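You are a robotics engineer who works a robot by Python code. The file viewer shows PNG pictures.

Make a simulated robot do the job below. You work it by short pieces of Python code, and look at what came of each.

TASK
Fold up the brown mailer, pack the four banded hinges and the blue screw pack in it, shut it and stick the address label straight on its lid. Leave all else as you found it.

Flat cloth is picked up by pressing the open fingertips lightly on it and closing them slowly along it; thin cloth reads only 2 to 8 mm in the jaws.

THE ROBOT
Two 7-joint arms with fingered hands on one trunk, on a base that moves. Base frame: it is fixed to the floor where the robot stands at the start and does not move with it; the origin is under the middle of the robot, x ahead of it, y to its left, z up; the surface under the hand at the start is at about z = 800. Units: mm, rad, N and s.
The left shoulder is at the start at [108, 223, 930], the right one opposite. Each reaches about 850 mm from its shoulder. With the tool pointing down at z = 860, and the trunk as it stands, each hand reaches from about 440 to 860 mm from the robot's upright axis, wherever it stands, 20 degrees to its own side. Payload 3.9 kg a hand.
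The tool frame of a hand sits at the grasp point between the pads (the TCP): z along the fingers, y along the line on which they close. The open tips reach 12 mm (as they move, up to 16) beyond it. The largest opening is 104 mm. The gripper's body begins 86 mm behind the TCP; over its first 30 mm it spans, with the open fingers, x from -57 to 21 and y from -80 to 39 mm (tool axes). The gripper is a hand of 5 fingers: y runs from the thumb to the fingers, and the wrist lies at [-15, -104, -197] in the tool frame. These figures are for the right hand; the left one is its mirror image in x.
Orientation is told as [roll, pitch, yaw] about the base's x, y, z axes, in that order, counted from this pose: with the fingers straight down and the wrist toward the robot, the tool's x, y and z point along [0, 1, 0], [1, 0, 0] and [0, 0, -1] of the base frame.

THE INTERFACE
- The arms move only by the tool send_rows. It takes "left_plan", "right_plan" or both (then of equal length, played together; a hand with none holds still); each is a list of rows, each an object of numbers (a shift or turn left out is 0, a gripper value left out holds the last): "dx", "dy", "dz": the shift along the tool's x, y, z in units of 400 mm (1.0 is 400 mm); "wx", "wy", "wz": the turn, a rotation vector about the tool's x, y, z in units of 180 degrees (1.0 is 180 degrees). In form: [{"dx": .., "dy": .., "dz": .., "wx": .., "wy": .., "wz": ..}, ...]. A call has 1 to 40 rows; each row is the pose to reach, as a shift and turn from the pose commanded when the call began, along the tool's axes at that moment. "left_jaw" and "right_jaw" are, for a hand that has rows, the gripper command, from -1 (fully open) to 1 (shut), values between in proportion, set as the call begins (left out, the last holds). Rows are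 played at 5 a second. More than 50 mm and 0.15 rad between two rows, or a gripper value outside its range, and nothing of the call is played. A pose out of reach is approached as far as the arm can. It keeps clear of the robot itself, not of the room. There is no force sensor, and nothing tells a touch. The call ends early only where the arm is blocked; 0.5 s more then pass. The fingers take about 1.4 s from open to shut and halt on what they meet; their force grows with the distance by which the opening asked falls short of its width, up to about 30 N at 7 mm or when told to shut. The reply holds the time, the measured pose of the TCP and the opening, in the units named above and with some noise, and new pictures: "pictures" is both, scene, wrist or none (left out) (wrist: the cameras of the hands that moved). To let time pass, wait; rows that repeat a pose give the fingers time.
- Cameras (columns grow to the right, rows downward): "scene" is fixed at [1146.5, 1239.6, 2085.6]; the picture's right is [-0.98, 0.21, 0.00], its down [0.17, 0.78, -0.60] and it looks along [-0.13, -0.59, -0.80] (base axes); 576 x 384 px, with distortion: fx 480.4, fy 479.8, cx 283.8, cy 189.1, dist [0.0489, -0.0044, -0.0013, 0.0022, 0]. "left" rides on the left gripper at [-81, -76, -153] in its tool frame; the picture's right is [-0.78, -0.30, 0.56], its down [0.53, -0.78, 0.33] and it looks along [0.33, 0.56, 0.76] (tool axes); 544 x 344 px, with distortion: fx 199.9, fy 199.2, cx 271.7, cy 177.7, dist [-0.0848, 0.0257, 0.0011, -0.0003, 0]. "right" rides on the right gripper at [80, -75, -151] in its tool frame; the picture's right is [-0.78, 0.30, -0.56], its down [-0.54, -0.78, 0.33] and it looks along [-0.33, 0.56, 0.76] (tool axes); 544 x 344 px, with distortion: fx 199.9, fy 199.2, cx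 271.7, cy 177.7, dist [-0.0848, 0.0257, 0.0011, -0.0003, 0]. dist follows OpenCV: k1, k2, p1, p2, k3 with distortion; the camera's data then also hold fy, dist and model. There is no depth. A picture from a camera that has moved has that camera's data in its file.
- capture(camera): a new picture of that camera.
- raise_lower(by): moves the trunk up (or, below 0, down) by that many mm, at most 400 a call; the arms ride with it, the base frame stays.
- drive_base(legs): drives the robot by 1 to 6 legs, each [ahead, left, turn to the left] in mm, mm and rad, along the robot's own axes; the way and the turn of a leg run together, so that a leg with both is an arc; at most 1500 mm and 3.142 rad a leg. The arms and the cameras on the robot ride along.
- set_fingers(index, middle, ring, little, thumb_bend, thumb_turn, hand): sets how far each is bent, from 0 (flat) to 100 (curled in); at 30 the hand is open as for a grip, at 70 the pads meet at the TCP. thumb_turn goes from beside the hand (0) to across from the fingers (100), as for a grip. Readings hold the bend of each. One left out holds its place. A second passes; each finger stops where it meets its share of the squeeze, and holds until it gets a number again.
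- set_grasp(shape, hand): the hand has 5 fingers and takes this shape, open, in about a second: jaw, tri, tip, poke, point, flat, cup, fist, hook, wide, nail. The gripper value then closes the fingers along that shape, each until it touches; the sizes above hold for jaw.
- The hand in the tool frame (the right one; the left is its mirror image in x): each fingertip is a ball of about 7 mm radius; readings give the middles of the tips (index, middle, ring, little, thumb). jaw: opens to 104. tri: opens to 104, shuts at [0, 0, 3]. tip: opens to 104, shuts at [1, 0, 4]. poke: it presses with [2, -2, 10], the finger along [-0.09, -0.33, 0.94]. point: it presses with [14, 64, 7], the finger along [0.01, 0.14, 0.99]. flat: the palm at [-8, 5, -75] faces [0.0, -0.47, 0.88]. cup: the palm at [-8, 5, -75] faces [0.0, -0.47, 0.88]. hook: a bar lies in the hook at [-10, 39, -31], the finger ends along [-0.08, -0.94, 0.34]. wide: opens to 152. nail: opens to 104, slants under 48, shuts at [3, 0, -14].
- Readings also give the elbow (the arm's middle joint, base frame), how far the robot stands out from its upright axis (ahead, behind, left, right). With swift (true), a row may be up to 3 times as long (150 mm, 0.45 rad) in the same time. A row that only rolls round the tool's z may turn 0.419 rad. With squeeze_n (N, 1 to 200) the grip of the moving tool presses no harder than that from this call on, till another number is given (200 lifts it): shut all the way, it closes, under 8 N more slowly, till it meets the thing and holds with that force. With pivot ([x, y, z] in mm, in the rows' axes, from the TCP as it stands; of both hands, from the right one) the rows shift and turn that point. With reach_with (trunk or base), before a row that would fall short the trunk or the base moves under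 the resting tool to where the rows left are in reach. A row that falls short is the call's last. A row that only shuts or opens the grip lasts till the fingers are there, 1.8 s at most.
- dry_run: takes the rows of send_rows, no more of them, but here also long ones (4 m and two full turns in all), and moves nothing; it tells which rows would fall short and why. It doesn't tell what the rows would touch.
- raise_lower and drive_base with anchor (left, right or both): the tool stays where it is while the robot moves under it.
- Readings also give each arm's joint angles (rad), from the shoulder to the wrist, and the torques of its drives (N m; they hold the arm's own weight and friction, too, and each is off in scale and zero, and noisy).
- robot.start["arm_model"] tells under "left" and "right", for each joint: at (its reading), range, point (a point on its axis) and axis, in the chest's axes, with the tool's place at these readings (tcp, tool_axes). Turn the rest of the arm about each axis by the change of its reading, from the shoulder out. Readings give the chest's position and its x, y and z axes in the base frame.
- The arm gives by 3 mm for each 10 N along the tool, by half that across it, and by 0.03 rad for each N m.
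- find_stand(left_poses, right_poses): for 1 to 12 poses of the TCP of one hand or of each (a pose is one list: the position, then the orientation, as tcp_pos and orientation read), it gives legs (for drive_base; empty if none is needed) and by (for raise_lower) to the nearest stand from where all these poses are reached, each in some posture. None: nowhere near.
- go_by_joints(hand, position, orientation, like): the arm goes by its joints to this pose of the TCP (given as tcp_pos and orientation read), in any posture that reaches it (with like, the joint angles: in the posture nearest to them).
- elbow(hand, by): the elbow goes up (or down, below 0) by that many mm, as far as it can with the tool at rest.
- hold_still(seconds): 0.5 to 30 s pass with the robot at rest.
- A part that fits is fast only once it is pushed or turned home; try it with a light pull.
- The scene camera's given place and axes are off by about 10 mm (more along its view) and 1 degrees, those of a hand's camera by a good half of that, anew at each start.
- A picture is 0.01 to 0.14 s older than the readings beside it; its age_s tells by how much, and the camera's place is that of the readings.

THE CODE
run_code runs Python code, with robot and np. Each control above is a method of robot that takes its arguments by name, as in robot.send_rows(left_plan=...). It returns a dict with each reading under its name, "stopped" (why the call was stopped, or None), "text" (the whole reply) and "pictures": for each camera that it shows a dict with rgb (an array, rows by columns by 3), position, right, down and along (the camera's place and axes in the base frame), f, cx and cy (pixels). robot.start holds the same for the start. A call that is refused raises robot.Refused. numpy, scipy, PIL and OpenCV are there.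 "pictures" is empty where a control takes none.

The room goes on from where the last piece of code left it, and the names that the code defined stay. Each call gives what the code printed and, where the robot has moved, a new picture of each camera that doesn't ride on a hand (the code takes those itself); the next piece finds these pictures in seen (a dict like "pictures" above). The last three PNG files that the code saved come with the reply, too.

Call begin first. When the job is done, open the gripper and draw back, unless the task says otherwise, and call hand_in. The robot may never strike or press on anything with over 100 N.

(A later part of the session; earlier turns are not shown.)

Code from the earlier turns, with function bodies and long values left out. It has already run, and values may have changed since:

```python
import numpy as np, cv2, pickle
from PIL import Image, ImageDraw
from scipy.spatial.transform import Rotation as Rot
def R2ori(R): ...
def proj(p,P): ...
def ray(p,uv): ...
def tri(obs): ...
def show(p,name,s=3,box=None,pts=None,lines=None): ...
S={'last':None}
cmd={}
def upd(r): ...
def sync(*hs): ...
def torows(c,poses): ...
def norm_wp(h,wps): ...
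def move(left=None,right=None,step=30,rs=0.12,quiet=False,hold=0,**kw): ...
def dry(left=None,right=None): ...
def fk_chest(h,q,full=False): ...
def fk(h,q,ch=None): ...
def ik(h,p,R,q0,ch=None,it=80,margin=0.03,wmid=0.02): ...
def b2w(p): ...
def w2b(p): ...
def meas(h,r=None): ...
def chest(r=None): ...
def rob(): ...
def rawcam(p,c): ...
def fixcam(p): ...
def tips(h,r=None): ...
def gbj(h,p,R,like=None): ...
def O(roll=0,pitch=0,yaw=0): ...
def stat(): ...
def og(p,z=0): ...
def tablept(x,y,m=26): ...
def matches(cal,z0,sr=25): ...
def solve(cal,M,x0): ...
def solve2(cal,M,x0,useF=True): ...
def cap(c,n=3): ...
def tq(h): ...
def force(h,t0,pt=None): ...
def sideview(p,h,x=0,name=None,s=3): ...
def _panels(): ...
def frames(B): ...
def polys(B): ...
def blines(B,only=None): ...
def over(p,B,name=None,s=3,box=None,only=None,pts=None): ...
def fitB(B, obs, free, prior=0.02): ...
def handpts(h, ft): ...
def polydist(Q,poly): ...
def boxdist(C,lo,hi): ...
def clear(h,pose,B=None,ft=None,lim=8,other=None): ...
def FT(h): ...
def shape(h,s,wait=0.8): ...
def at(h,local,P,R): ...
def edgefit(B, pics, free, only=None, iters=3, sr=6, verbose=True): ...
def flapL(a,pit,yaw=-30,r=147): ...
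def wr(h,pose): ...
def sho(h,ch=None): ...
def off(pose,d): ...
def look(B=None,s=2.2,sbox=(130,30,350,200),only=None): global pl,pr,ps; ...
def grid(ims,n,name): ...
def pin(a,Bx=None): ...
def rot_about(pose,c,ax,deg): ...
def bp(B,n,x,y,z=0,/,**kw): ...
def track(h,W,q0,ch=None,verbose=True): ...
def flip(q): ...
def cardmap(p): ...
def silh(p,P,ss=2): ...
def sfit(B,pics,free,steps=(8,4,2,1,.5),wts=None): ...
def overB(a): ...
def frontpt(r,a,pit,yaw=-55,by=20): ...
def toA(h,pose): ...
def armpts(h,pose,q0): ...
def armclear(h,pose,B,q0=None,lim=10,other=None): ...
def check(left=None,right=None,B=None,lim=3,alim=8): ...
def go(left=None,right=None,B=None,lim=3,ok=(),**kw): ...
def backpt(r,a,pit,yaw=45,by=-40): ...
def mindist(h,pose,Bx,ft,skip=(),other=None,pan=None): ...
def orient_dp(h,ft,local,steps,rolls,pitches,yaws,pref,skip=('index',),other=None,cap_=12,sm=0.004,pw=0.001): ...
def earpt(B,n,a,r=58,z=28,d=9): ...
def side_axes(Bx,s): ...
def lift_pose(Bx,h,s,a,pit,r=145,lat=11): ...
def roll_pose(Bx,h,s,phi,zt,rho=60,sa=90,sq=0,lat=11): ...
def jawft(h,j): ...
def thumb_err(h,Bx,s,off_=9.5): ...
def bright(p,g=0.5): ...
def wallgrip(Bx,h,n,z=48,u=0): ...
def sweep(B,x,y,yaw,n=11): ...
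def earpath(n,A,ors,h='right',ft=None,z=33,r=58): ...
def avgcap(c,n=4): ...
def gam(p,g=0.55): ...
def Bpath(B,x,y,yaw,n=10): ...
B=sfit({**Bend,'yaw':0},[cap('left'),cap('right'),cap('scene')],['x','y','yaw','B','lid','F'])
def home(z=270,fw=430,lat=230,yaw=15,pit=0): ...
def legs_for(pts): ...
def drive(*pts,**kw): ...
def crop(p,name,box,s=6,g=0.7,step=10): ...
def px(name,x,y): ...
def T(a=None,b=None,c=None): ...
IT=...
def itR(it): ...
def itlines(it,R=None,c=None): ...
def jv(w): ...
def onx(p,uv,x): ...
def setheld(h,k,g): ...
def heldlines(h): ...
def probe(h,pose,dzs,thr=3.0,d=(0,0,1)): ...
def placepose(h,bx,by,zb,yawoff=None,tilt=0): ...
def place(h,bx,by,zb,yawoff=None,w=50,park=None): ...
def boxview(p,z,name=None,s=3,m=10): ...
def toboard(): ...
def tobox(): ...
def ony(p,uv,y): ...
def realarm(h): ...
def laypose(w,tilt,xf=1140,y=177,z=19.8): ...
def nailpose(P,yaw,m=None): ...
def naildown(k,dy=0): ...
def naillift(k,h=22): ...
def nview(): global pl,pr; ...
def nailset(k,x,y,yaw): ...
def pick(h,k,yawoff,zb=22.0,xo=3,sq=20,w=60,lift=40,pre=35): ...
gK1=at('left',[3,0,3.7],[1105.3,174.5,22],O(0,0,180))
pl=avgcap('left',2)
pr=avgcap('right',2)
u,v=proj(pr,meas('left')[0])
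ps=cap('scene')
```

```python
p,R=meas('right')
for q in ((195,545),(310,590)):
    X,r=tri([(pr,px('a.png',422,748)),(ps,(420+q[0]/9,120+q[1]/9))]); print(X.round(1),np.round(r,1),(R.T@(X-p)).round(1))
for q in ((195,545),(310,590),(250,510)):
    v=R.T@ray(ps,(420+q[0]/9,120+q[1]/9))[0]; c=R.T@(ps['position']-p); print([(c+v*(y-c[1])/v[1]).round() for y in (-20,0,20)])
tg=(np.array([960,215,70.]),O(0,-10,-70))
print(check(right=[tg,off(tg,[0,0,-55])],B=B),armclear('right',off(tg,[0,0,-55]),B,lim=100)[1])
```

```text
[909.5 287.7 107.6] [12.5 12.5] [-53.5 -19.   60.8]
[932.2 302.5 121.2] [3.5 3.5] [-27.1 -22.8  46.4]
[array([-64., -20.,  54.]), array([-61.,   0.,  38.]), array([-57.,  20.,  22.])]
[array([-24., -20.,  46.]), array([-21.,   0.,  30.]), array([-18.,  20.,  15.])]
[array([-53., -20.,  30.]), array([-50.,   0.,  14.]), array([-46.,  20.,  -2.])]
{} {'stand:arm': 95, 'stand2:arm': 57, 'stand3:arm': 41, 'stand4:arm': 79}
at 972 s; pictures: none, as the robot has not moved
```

```python
E=np.array([-44,-19,47.])
t1=at('right',E,[945,235,45],O(0,0,-70)); t2=at('right',E,[945,225,14],O(0,10,-70))
print(dry(right=[t1,t2,at('right',E,[945,225,3],O(0,30,-70))])[:100])
go(right=[t1,t2],B=B,step=14,rs=0.05); realarm('right')
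print(FT('right').tolist(),S['last']['right_width'],S['last']['left_width'])
pl=avgcap('left',2);pr=avgcap('right',2);ps=cap('scene')
crop(pr,'a.png',(200,120,380,290),6,g=0.5); crop(pl,'b.png',(150,0,360,290),3.5,g=0.55)
u,v=proj(ps,meas('right')[0]); show(gam(ps,.6),'c.png',9,(int(u)-45,int(v)-45,int(u)+55,int(v)+45))
```

```text
every row is in reach
right fingertips at the last pose, as now bent (base frame): [[505.0, 585.0, 8
right at [995.6 214.1  57.4] err [ 0.  -0.7  0.4] rot 0.002 w 6.3 t 975.5
right elbow [748. 492. 309.] nearest stand2 71
[[6.1, 7.1, 3.3], [-11.3, 6.3, 3.1], [-26.6, 16.5, -0.5], [-45.3, 20.9, -11.3], [2.7, -2.0, -0.7]] 6.3 2.1
at 975 s; pictures: scene, a.png, b.png, c.png
```

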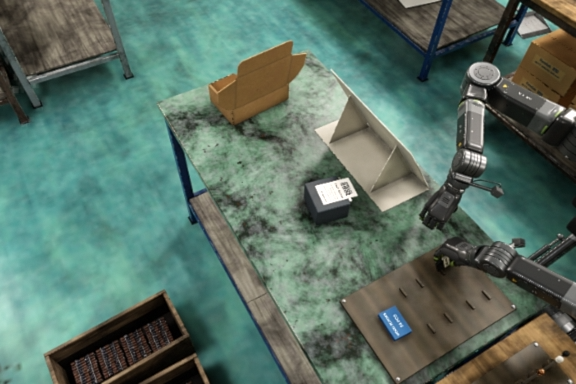

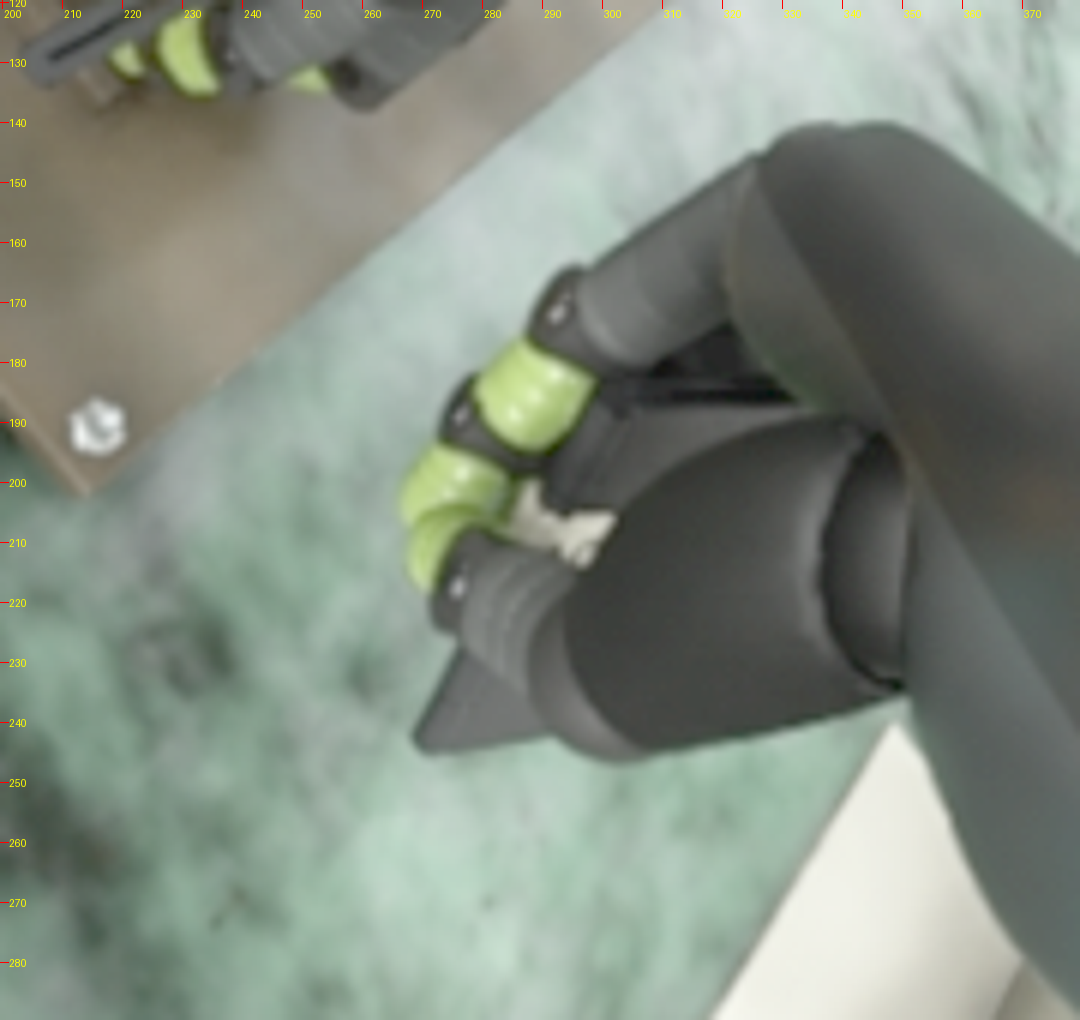

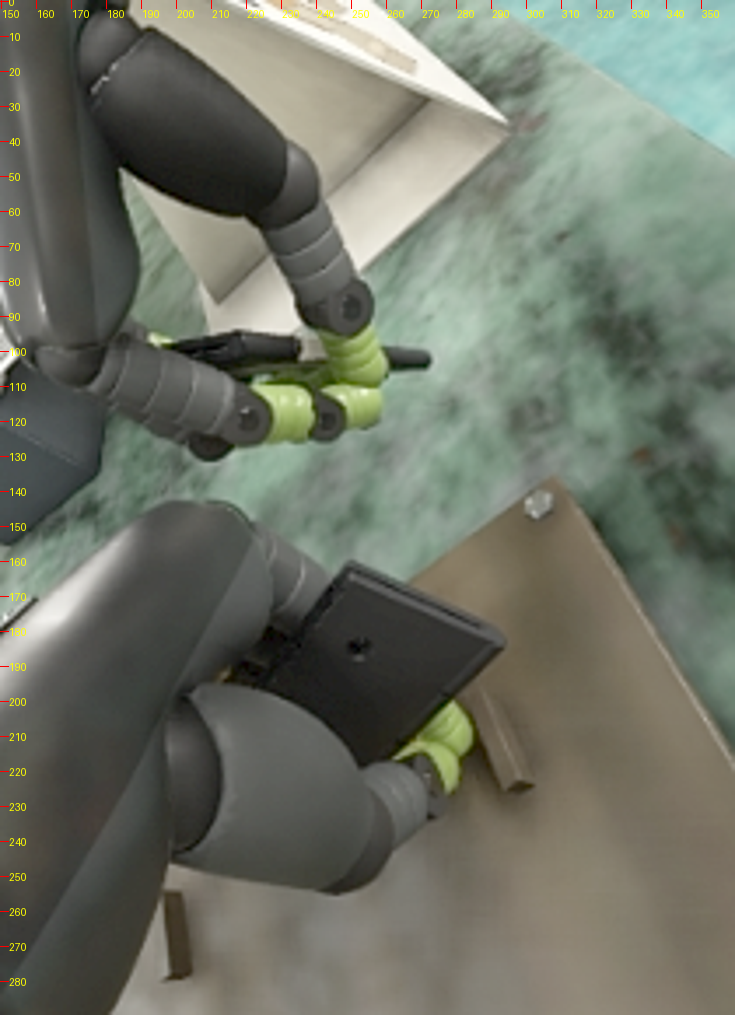

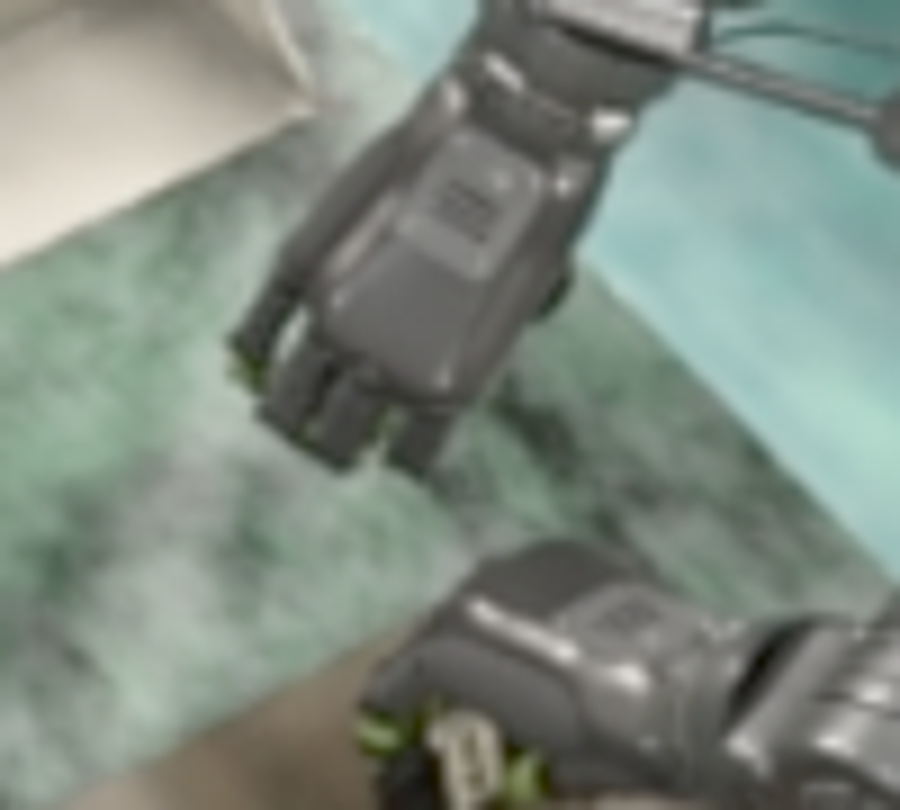

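```python
print(T((422,748),None,None)[1] if False else '')
p,R=meas('right'); X,r=tri([(pr,px('a.png',422,748)),(pl,px('b.png',428,360))]); print(X.round(1),np.round(r,1),(R.T@(X-p)).round(1))
e=meas('left')[0]-cmd['left'][0]
def lay2(w,xt=1131,y=177,z=22.3):
    ft=jawft('left',jv(w)); return off(at('left',ft[4],[xt,y,z],O(0,0,180)),-e)
go(left=lay2(0,1129),step=4,hold=1)
for w in (8,16,24,32,40,48,58):
    move(left=lay2(w),left_jaw=jv(w),step=2,hold=1,quiet=True); print(w,S['last']['left_width'],tips('left')[[0,4]].round(1).tolist(),S['last']['right_width'])
pl=avgcap('left',2);pr=avgcap('right',2)
crop(pl,'a.png',(190,120,360,290),6,g=0.55); crop(pr,'b.png',(150,60,380,290),4.5,g=0.55)
```

```text
[955.5 230.7  12.7] [0.6 0.6] [-31.9 -21.1  49.2]
left at [1122.6  177.    23.6] err [-2.1 -0.8 -1.2] rot 0.005 w 2.1 t 976.8
8 5.0 [[1113.2, 183.4, 22.5], [1125.9, 175.9, 24.4]] 6.3
16 16.9 [[1099.3, 183.2, 21.3], [1132.1, 176.8, 22.6]] 6.3
24 24.2 [[1093.4, 184.1, 22.3], [1131.6, 178.5, 23.7]] 6.3
32 33.2 [[1084.5, 182.7, 21.2], [1133.3, 176.6, 22.5]] 6.3
40 41.8 [[1076.2, 183.5, 20.9], [1133.8, 176.9, 22.9]] 6.3
48 48.3 [[1069.6, 183.2, 22.1], [1133.3, 176.9, 23.1]] 6.3
58 58.6 [[1059.2, 184.9, 20.5], [1134.3, 178.2, 22.3]] 6.3
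at 983 s; pictures: scene, a.png, b.png
```

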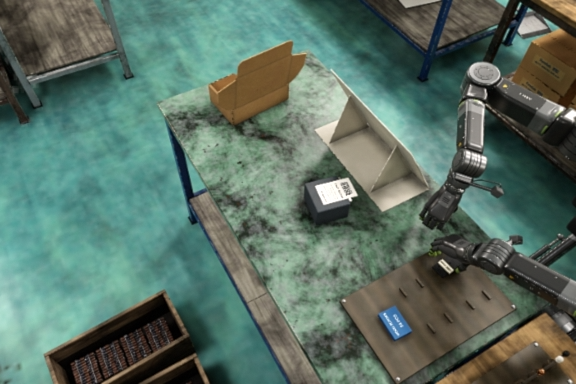

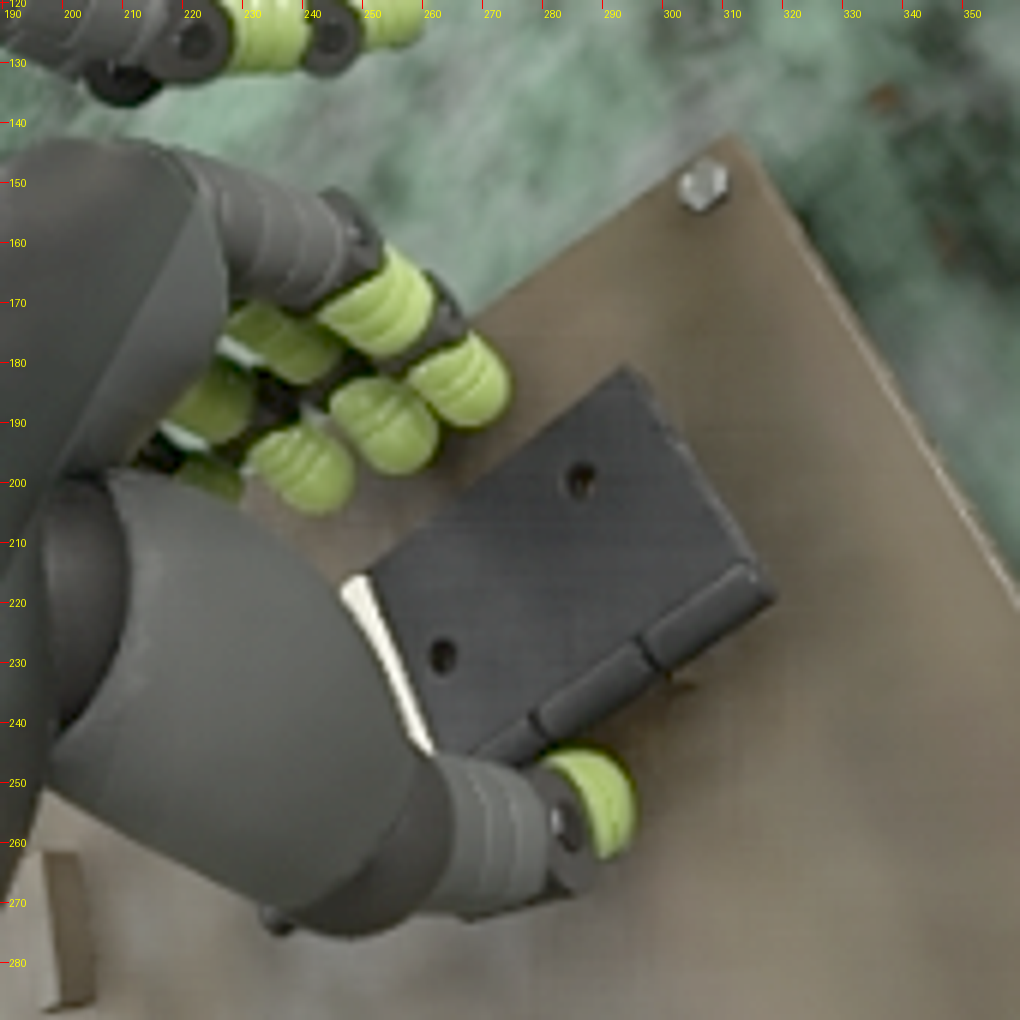

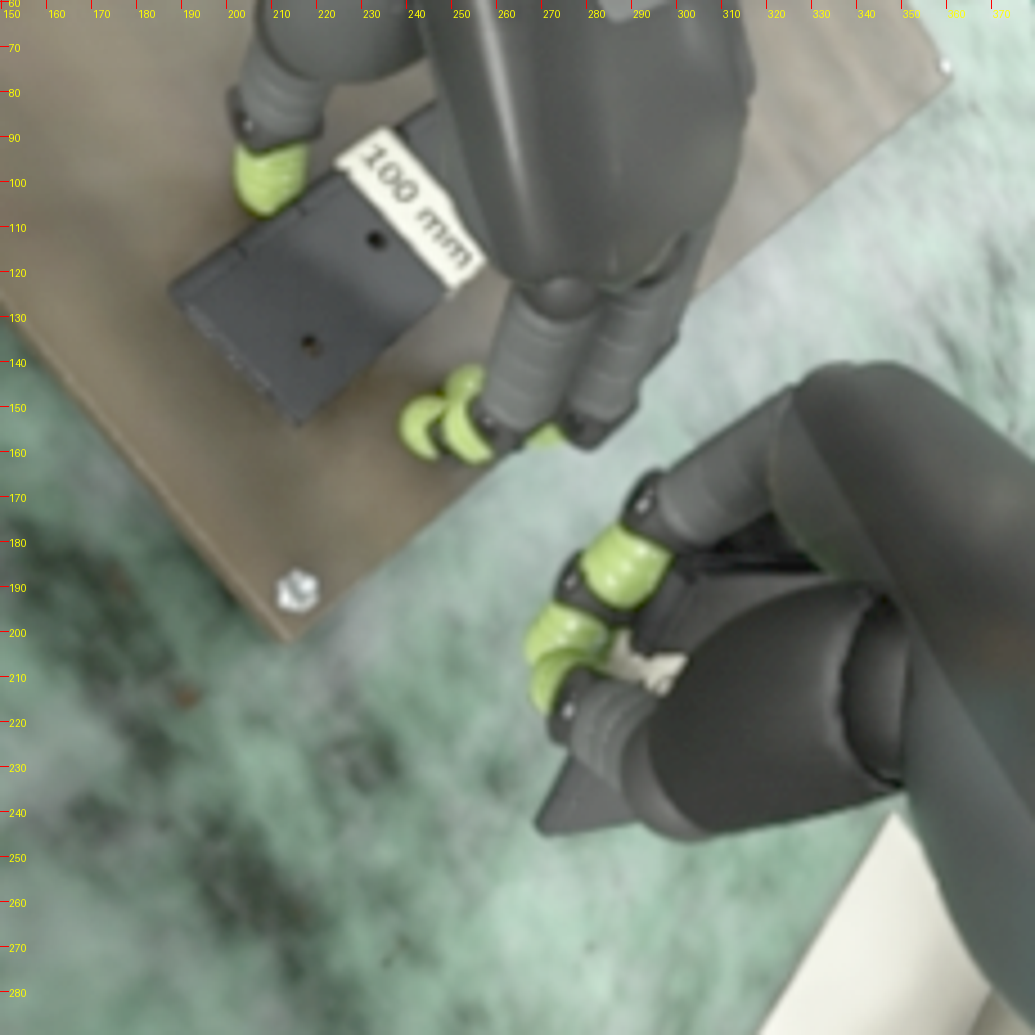

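```python
h2=T((441,655),(376,240)); h1=T((581,480),(310,344)); print(h2[1],h1[1])
c1=T((775,597),(168,292)); c2=T((628,367),(297,427)); print(c1[1],c2[1])
d=h1[0]-h2[0]; yaw=np.degrees(np.arctan2(-d[0],d[1]))-16.3; print(yaw)
IT['K1'].update(c=[h2[0][0],h2[0][1],25],yaw=float(yaw))
go(left=off(cmd['left'],[0,0,25]),step=8)
pick('left','K1',180,zb=22.5,sq=5,w=54,lift=8,pre=25)
ws=[]
for i in range(6): upd(robot.hold_still(seconds=4)); ws.append((S['last']['left_width'],S['last']['right_width']))
print(ws,FT('left').tolist())
pl=avgcap('left',2);pr=avgcap('right',2)
show(gam(pl,.55),'a.png',5,(170,130,370,290),lines=heldlines('left')); show(gam(pr,.55),'b.png',4.5,(150,60,380,290),lines=heldlines('left'))
```

```text
[1104.9  169.3   28.9] [0.5 0.5] [1091.7  202.4   28.8] [0.4 0.4]
[1120.5  220.4   23.1] [0.4 0.4] [1077.4  216.4   25.4] [0.2 0.2]
5.445900518778824
left at [1095.1  177.2   50.6] err [-2.5 -0.6  0.8] rot 0.005 w 58.2 t 984.5
left at [1102.5  172.6   28.2] err [-2.1  0.4  0. ] rot 0.007 w 53.4 t 986.1
left at [1104.7  171.4   27.3] err [-1.9 -0.5  1. ] rot 0.006 w 53.4 t 987.4
open [[1070.3, 174.6, 22.8], [1071.9, 157.8, 24.2], [1072.5, 140.3, 26.1], [1071.4, 126.2, 39.1], [1139.4, 175.2, 24.3]]
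left at [1104.3  171.4   27. ] err [-2.3 -0.4  0.7] rot 0.005 w 38.7 t 989.0
[[1077.3, 174.9, 22.6], [1079.8, 158.5, 23.3], [1080.7, 141.5, 25.1], [1085.6, 126.9, 39.3], [1133.5, 174.5, 24.0]]
left at [1105.1  171.8   34.3] err [-1.5 -0.   0. ] rot 0.006 w 38.6 t 989.8
[[1078.0, 175.3, 29.8], [1079.4, 158.3, 30.0], [1081.5, 141.9, 32.4], [1086.3, 127.3, 46.5], [1134.2, 174.9, 31.4]]
[(38.1, 6.3), (38.1, 6.3), (38.1, 6.3), (38.8, 6.3), (38.0, 6.3), (37.6, 6.3)] [[-6.8, 27.0, 4.1], [11.0, 26.5, 3.9], [29.1, 25.6, 0.0], [42.7, 22.7, -12.2], [-0.1, -29.1, 3.4]]
at 1014 s; pictures: scene, a.png, b.png
```

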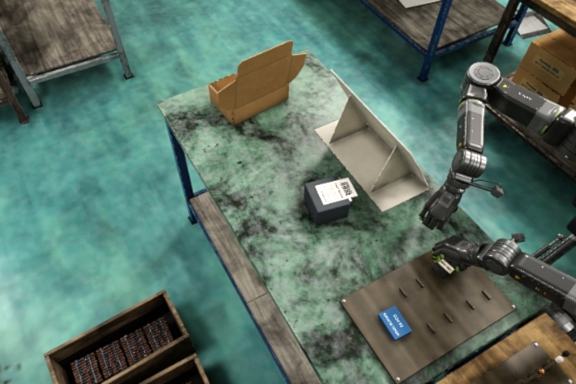

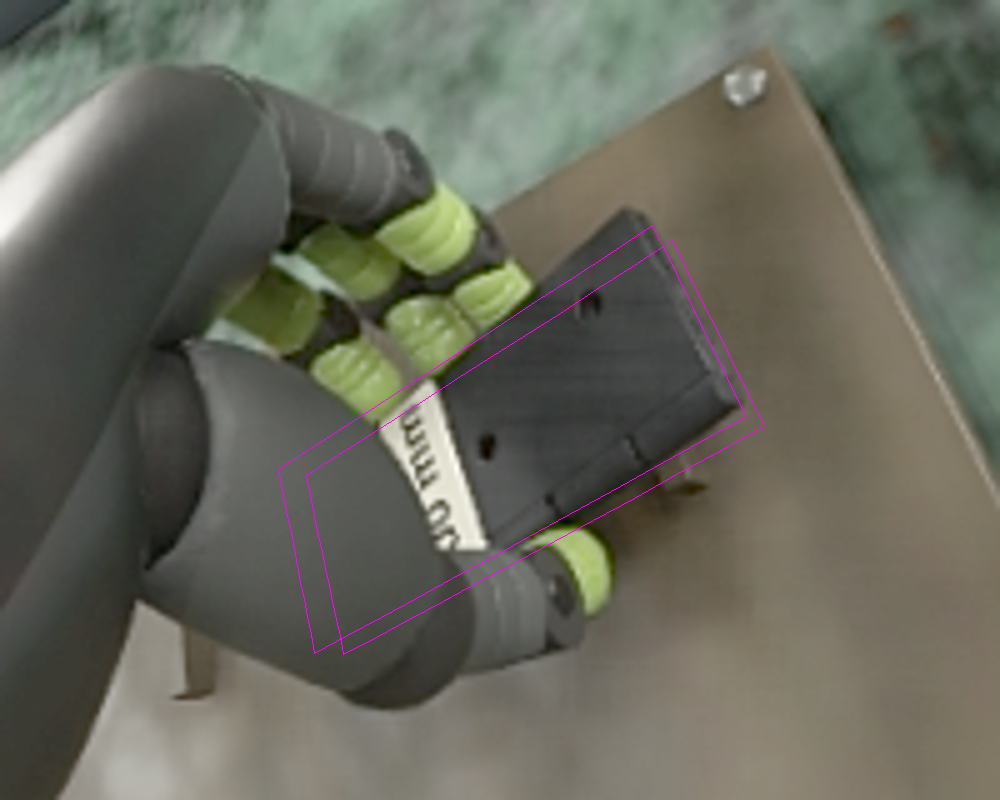

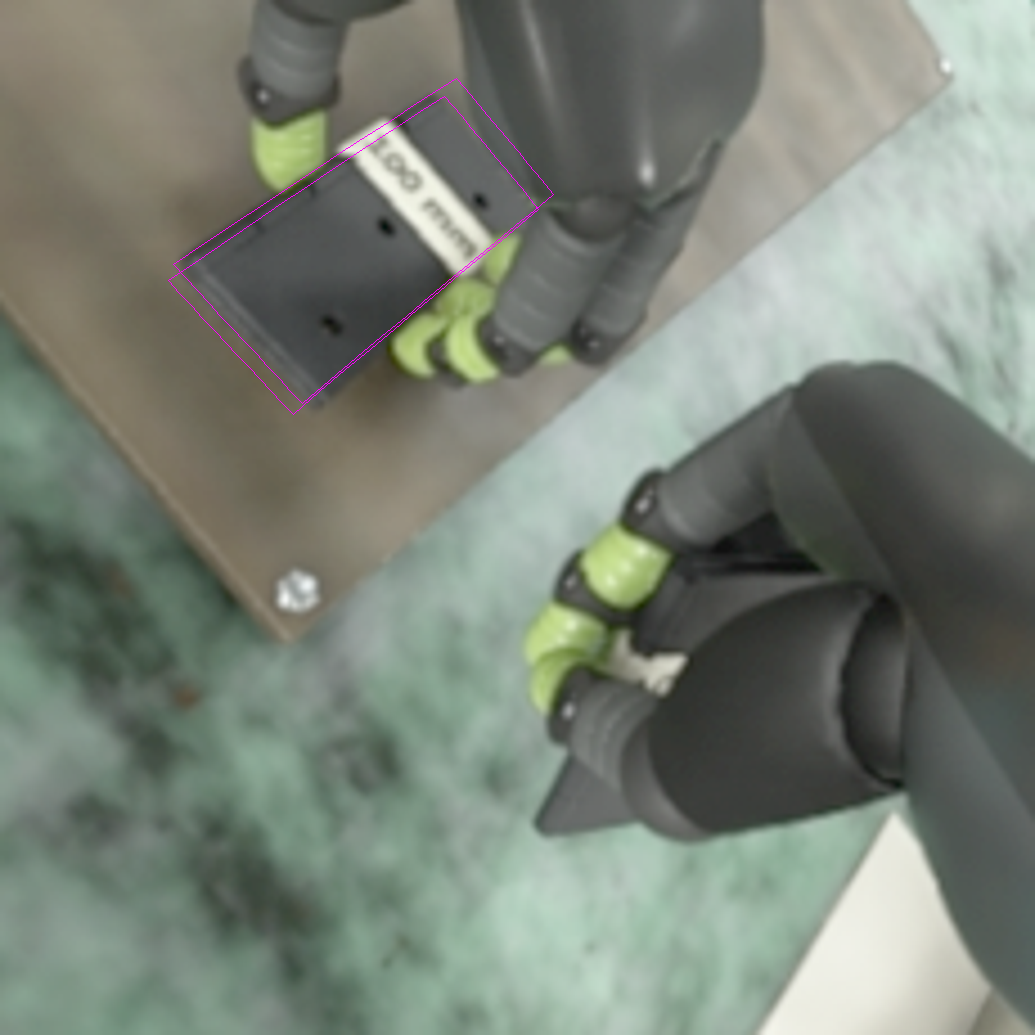

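```python
go(left=off(cmd['left'],[0,0,15]),step=5,hold=1)
ims=[]
for i in range(4):
    p_=cap('left'); ims.append(show(gam(p_,.55),None,3.5,(210,150,340,260))); print(S['last']['left_width'],end=' ')
    if i<3: upd(robot.hold_still(seconds=7))
I=Image.new('RGB',(455*2,385*2))
for i,m_ in enumerate(ims): I.paste(m_,(455*(i%2),385*(i//2)))
I.save('a.png'); pr=avgcap('right',2); show(gam(pr,.55),'b.png',4.5,(150,60,380,290),lines=heldlines('left'))
```

```text
left at [1104.1  171.8   50.6] err [-2.5 -0.1  1.3] rot 0.006 w 38.1 t 1015.0
38.1 38.1 38.1 38.1
at 1036 s; pictures: scene, a.png, b.png
```

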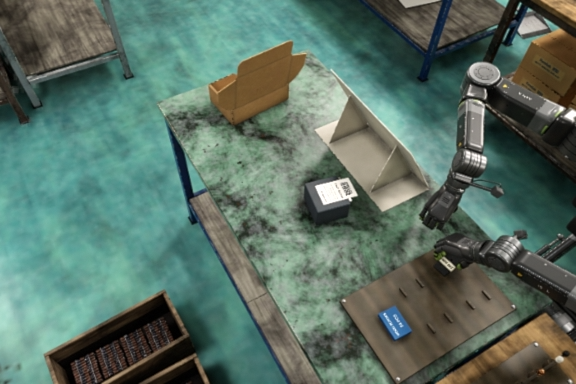

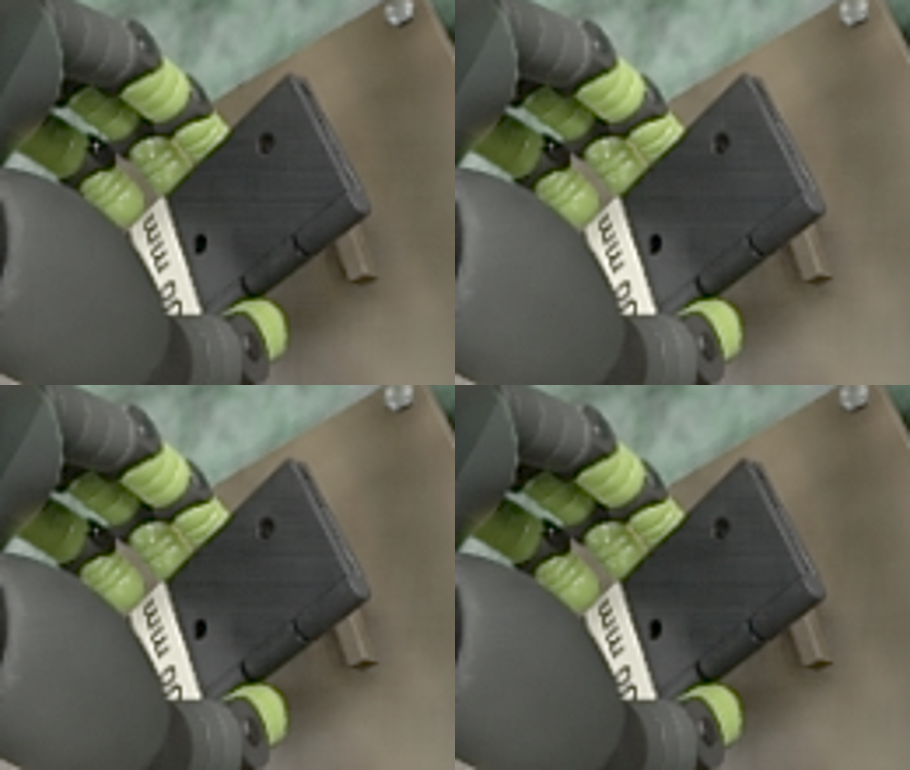

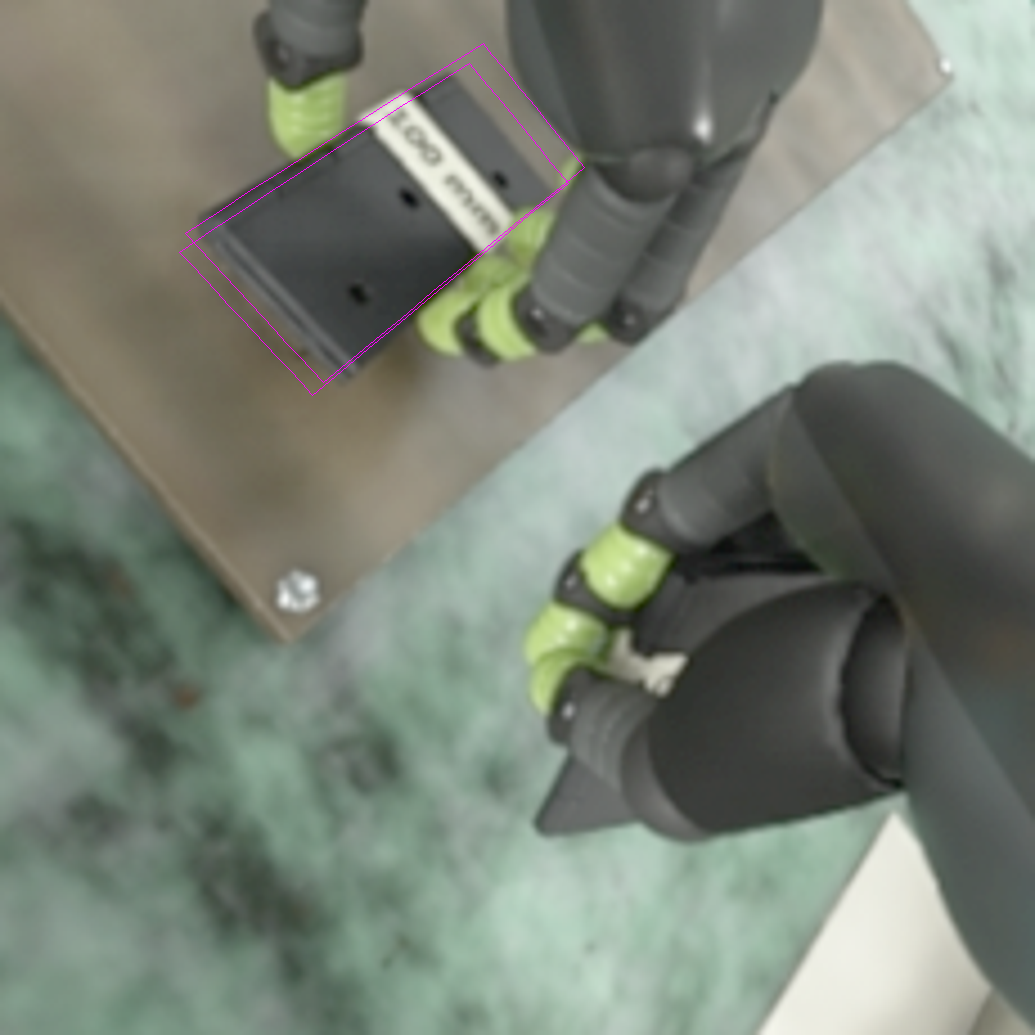

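```python
p,R=cmd['left']
go(left=off(cmd['left'],[2,0,-14]),step=3,hold=1)
go(left=off(cmd['left'],[0,0,-8]),step=2,hold=1)
go(left=(None,None),left_jaw=jv(56),hold=5)
go(left=off(cmd['left'],[0,0,40]),step=10)
go(left=[(np.array([1130,170,130.]),O(0,0,-160)),(np.array([1080,60,110.]),O(0,-15,-200))],B=B,step=25); realarm('left')
pl=avgcap('left',2);pr=avgcap('right',2)
u,v=proj(pl,meas('right')[0]); print(u,v); show(gam(pl,.55),'a.png',2.2)
```

```text
left at [1104.6  171.5   37.5] err [-4.  -0.4  2.2] rot 0.005 w 38.1 t 1037.3
left at [1106.4  171.9   29.1] err [-2.2  0.   1.8] rot 0.006 w 38.1 t 1038.6
left at [1106.2  171.9   29.1] err [-2.4  0.   1.8] rot 0.007 w 56.5 t 1041.0
left at [1106.8  171.5   67.7] err [-1.8 -0.4  0.4] rot 0.006 w 56.5 t 1042.2
left [482, 660] [1.775, 0.019, -1.789, 1.381, 1.827, -0.738, -0.206]
Traceback (most recent call last):
  File "code162", line 6, in <module>
    go(left=[(np.array([1130,170,130.]),O(0,0,-160)),(np.array([1080,60,110.]),O(0,-15,-200))],B=B,step=25); realarm('left')
    ~~^^^^^^^^^^^^^^^^^^^^^^^^^^^^^^^^^^^^^^^^^^^^^^^^^^^^^^^^^^^^^^^^^^^^^^^^^^^^^^^^^^^^^^^^^^^^^^^^^^^^^
RuntimeError: ['left hand would fall short: row 2 (row 2: joint 2 at its end (1 is at the shoulder); short by 17.0 mm and 0.105 rad; the last pose is in reach with the trunk moved by -100.0 mm; with reach_with the robot looks for a place from which the rows are in reach)']
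at 1042 s; pictures: scene
```

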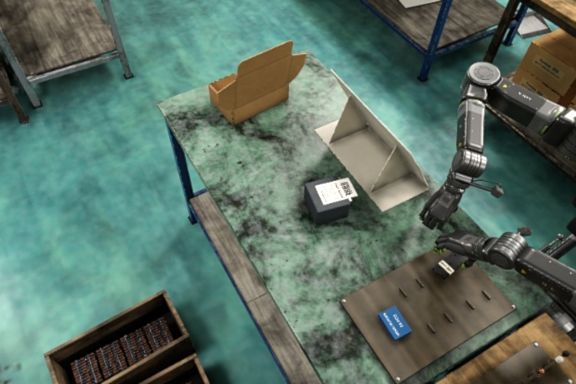

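```python
go(left=[(np.array([1160,160,90.]),O(0,-12,-170))],B=B,step=25); realarm('left')
V=[]
pl=avgcap('left',2); V.append((pl,meas('right')))
E=np.array([-32,-21,49.])
t=at('right',E,[965,215,20],O(0,10,-110))
go(right=t,B=B,step=10,rs=0.06); realarm('right')
pl=avgcap('left',2); V.append((pl,meas('right')))
for (p_,ps_),n in zip(V,('a.png','b.png')):
    u,v=proj(p_,ps_[0]); crop(p_,n,(int(u)-60,max(0,int(v)-55),int(u)+60,max(0,int(v)-55)+110),8,g=.5)
print(FT('right').tolist())
```

```text
left at [1158.4  159.9   91.9] err [-1.6 -0.1  1.9] rot 0.005 w 56.5 t 1043.3
left elbow [1584.  266.  319.] nearest pin0 69
right at [984.7 176.   65.9] err [-0.4 -0.6  1.3] rot 0.002 w 6.3 t 1046.8
right elbow [766. 444. 319.] nearest stand2 77
[[6.1, 7.1, 3.3], [-10.6, 6.5, 1.9], [-26.6, 16.5, -0.5], [-45.3, 20.9, -11.3], [2.7, -2.0, -0.7]]
at 1047 s; pictures: scene, a.png, b.png
```

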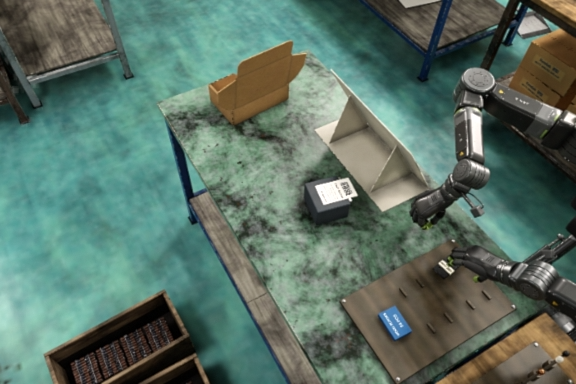

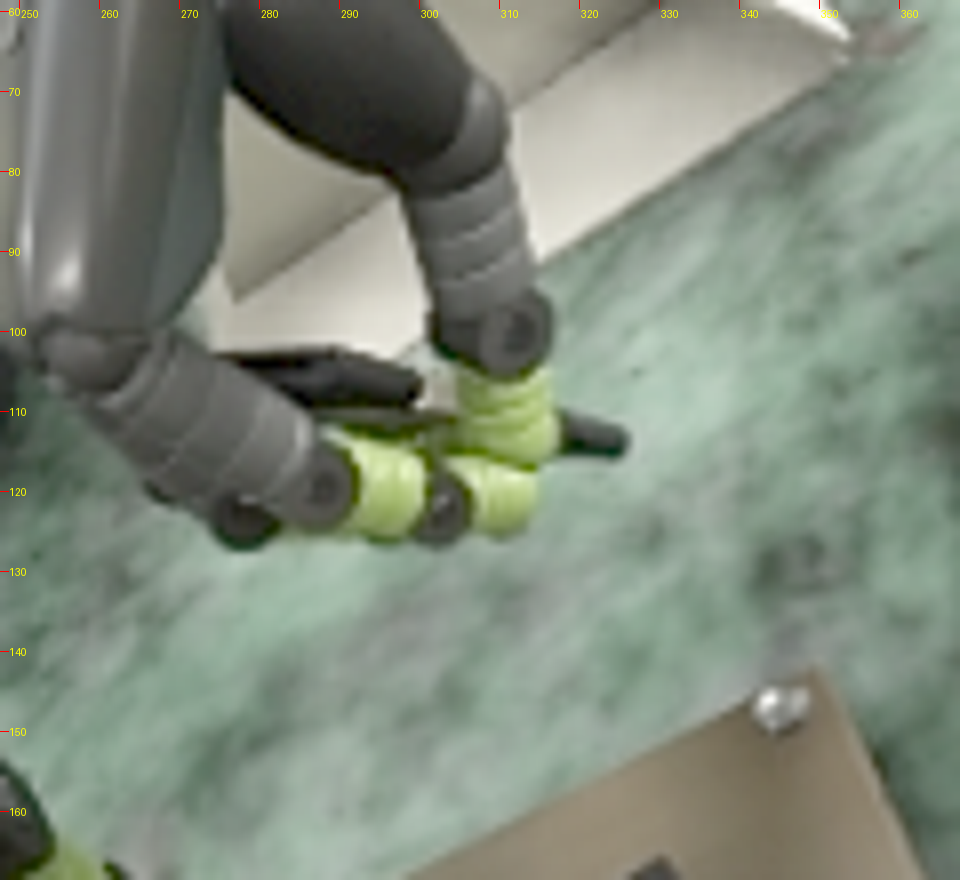

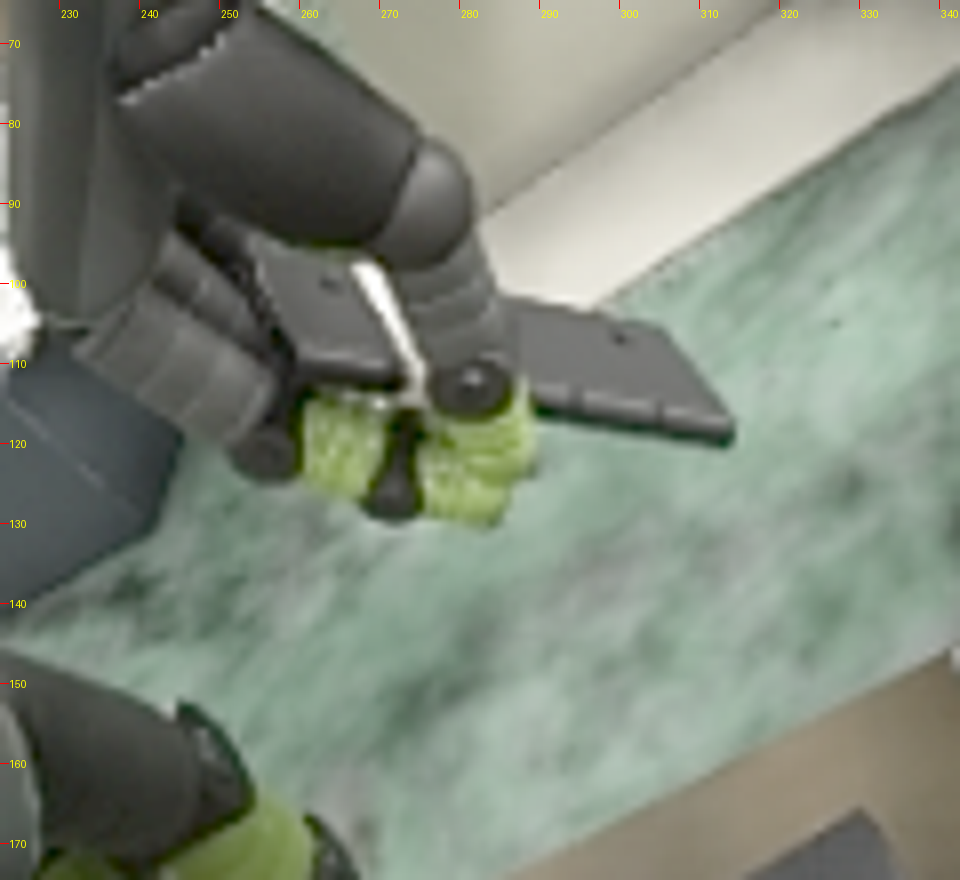

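```python
from scipy.optimize import least_squares
prr=cap('right')
obs=[(V[1],px('b.png',730,432),(50,-18,0)),(V[1],px('b.png',658,325),(50,21.5,3.5)),(V[1],px('b.png',298,368),(-50,-18,0)),(V[1],px('b.png',620,337),(35,10,3.5)),(V[1],px('b.png',330,283),(-35,10,3.5)),
     (V[0],px('a.png',622,442),(50,-18,0)),((prr,meas('right')),(200+425/6-.4,120+742/6-.4),(50,-19,0))]
def res(x):
    Rh=Rot.from_rotvec(x[3:]).as_matrix(); out=[]
    for (p_,(pp,RR)),uv,m_ in obs: out.append(proj(p_,RR@(Rh@np.array(m_,float)+x[:3])+pp)-np.array(uv))
    return np.concatenate(out)
best=None
rng=np.random.default_rng(0)
for i in range(30):
    s=least_squares(res,np.r_[-30,0,0,Rot.random(random_state=i).as_rotvec()])
    if best is None or s.cost<best.cost: best=s
Rh=Rot.from_rotvec(best.x[3:]).as_matrix(); ch=best.x[:3]; print(best.fun.round(1),ch.round(1),Rh.round(2))
for c in ((50,-21),(50,21),(-50,21),(-50,-21)): print(c,(Rh@[*c,0]+ch).round())
```

```text
[-0.3  0.3 -0.4 -0.4 -0.2 -0.2  0.3  0.2  0.   0.2 -0.9  0.5 -0.6  0.9] [-23.5   0.3  -3.1] [[-0.43 -0.83 -0.36]
 [-0.22  0.48 -0.85]
 [ 0.88 -0.28 -0.39]]
(50, -21) [-28. -21.  47.]
(50, 21) [-62.  -1.  35.]
(-50, 21) [-19.  22. -53.]
(-50, -21) [ 15.   1. -41.]
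at 1047 s; pictures: none, as the robot has not moved
```

```python
def k2pose(P,beta,az):
    # low end's middle at P, dipping by beta toward azimuth az
    d=np.array([np.cos(np.radians(az)),np.sin(np.radians(az)),0]); b=np.radians(beta)
    u=d*np.cos(b)+[0,0,-np.sin(b)]; n=d*np.sin(b)+[0,0,np.cos(b)]; v=np.cross(n,u)
    R=np.c_[u,v,n]@Rh.T
    return at('right',Rh@[50,0,-3.5]+ch,P,R)
for beta in (55,45,35):
  for az in (90,110,130):
    g=k2pose([1168,215,12],beta,az); t=dry(right=[off(g,[-100,0,80]),g])
    print(beta,az,np.degrees(R2ori(g[1])).round(),g[0].round(),int(np.linalg.norm(wr('right',g)-sho('right'))),'short' in t,(FT('right')@g[1].T+g[0])[:,2].round(),armclear('right',g,B,lim=60)[1])
```

```text
55 90 [   9.   18. -121.] [1188.  177.   55.] 363 False [51. 50. 47. 53. 57.] {}
55 110 [   9.   18. -101.] [1200.  187.   55.] 362 False [51. 50. 47. 53. 57.] {}
55 130 [  9.  18. -81.] [1208.  199.   55.] 362 False [51. 50. 47. 53. 57.] {}
45 90 [   3.   26. -123.] [1188.  170.   48.] 407 False [42. 43. 40. 47. 50.] {}
45 110 [   3.   26. -103.] [1203.  180.   48.] 407 False [42. 43. 40. 47. 50.] {}
45 130 [  3.  26. -83.] [1212.  194.   48.] 404 False [42. 43. 40. 47. 50.] {}
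35 90 [  -3.   35. -126.] [1188.  165.   40.] 450 True [33. 35. 32. 40. 42.] {}
35 110 [  -3.   35. -106.] [1204.  175.   40.] 451 True [33. 35. 32. 40. 42.] {}
35 130 [ -3.  35. -86.] [1216.  190.   40.] 446 True [33. 35. 32. 40. 42.] {}
at 1047 s; pictures: scene
```

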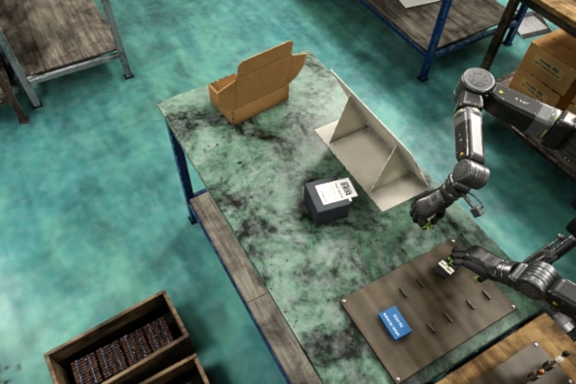

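```python
go(left=[(np.array([1260,230,170.]),O(0,0,-150)),(np.array([1385,285,200.]),O(0,5,-150))],B=B,step=30); realarm('left')
g=k2pose([1168,165,12],48,90)
go(right=[k2pose([985,150,45],55,95),k2pose([1090,95,48],52,92),k2pose([1168,120,45],48,90),off(g,[0,0,10])],B=B,step=14,rs=0.05,hold=1); realarm('right')
print(FT('right').tolist())
probe('right',g,[6,4,2,0,-2,-4],thr=2.0)
pl=avgcap('left',2); u,v=proj(pl,meas('right')[0]); crop(pl,'a.png',(int(u)-60,max(0,int(v)-55),int(u)+60,max(0,int(v)-55)+110),8,g=.5)
```

```text
left at [1381.7  286.2  201. ] err [-3.3  1.2  1. ] rot 0.005 w 56.5 t 1049.5
left elbow [1754.  407.  422.] nearest pin0 225
right at [1188.2  122.3   61.3] err [-0.2  0.1  0.7] rot 0.004 w 6.3 t 1055.4
right elbow [908. 298. 335.] nearest stand 82
[[6.1, 7.1, 3.3], [-10.6, 6.5, 1.9], [-26.6, 16.5, -0.5], [-45.3, 20.9, -11.3], [3.3, -1.0, -1.5]]
4 [1188.9  122.2   56.1] [-0.9  0.4 -0.3] [[1191.5, 114.3, 50.7], [1177.6, 123.6, 51.0], [1191.7, 120.7, 58.1]]
2 [1187.8  122.4   53.7] [-0.4  0.4  0.3] [[1190.4, 114.4, 48.3], [1176.4, 123.7, 48.6], [1190.6, 120.9, 55.7]]
0 [1189.   120.4   52.1] [ 0.1 -1.2 -0.1] [[1191.6, 112.5, 46.7], [1177.6, 121.8, 47.0], [1191.8, 118.9, 54.1]]
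-2 [1189.2  121.5   50. ] [-0.2 -0.8  0.7] [[1192.0, 113.2, 44.6], [1177.7, 122.9, 44.9], [1192.0, 120.1, 52.0]]
-4 [1187.8  123.    48.2] [-0.2 -0.6  0.4] [[1190.9, 114.8, 41.9], [1176.9, 126.6, 45.6], [1189.3, 121.7, 49.4]]
at 1059 s; pictures: scene, a.png
```

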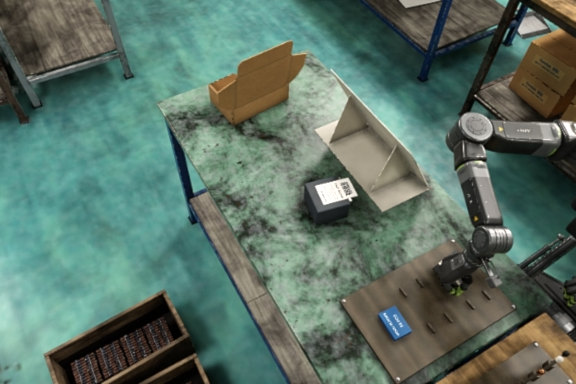

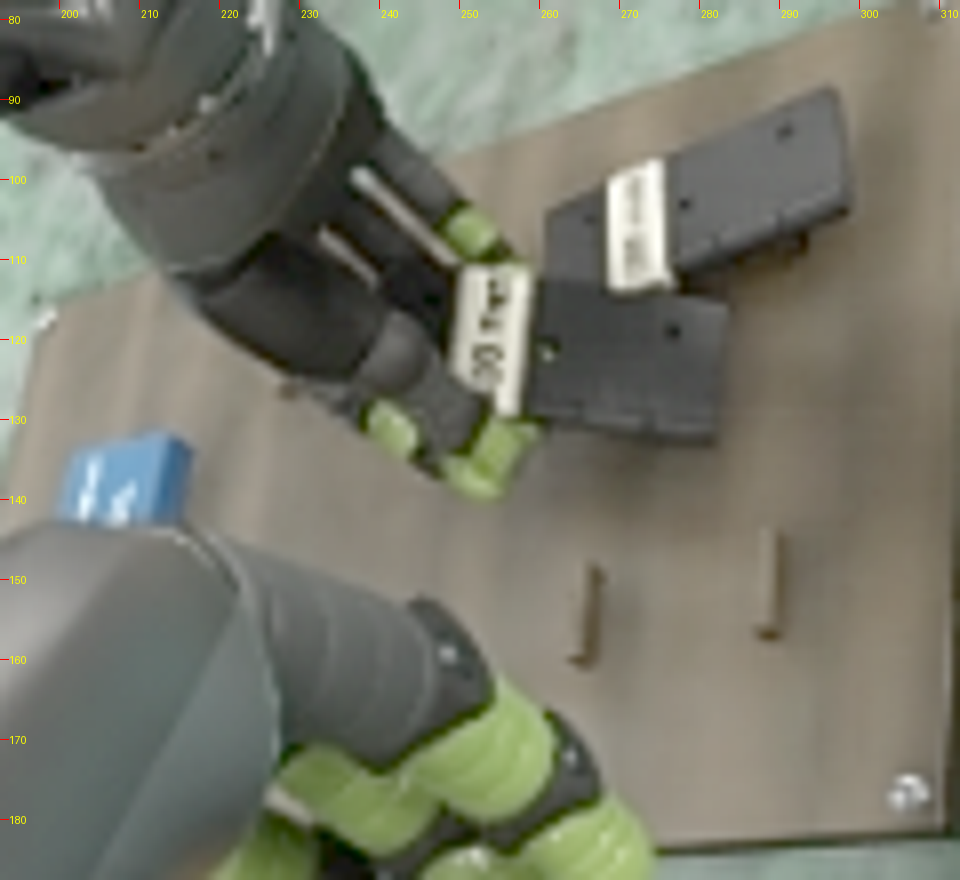

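```python
print(S['last']['right_bend'])
r=upd(robot.set_fingers(thumb_bend=45,hand='right')); print(FT('right').tolist(),r['right_bend'])
p,R=cmd['right']
ims=[]
def snap():
    p_=cap('left'); u,v=proj(p_,[1170,110,30]); ims.append(show(gam(p_,.5),None,4,(int(u)-60,int(v)-50,int(u)+60,int(v)+45)))
snap()
for dy,z in ((-20,38),(-42,31),(-75,30)):
    go(right=(np.array([p[0],p[1]+dy,z]),R),step=5,hold=1); print(tips('right')[:,2].round(1)); snap()
I=Image.new('RGB',(960,760))
for i,m_ in enumerate(ims): I.paste(m_,(480*(i%2),380*(i//2)))
I.save('a.png')
```

```text
[70.0, 72.0, 65.0, 61.0, 68.0, 100.0]
[[6.6, -4.6, -2.0], [-11.3, 1.1, -0.6], [-27.3, 14.9, -1.6], [-43.0, 20.2, -11.6], [-5.1, -39.6, 2.4]] [74.0, 72.0, 65.0, 62.0, 54.0, 100.0]
right at [1188.3  101.5   37.9] err [-0.2 -0.7 -0.1] rot 0.004 w 20.7 t 1061.8
[42.8 35.  31.3 37.1 51.1]
right at [1188.7   79.4   31.1] err [ 0.2 -0.8  0.1] rot 0.003 w 20.7 t 1063.1
[36.  30.2 25.1 30.3 44.4]
right at [1188.3   47.7   31.5] err [-0.2  0.5  1.5] rot 0.005 w 20.7 t 1065.1
[36.4 30.7 25.6 30.8 44.7]
at 1065 s; pictures: scene, a.png
```

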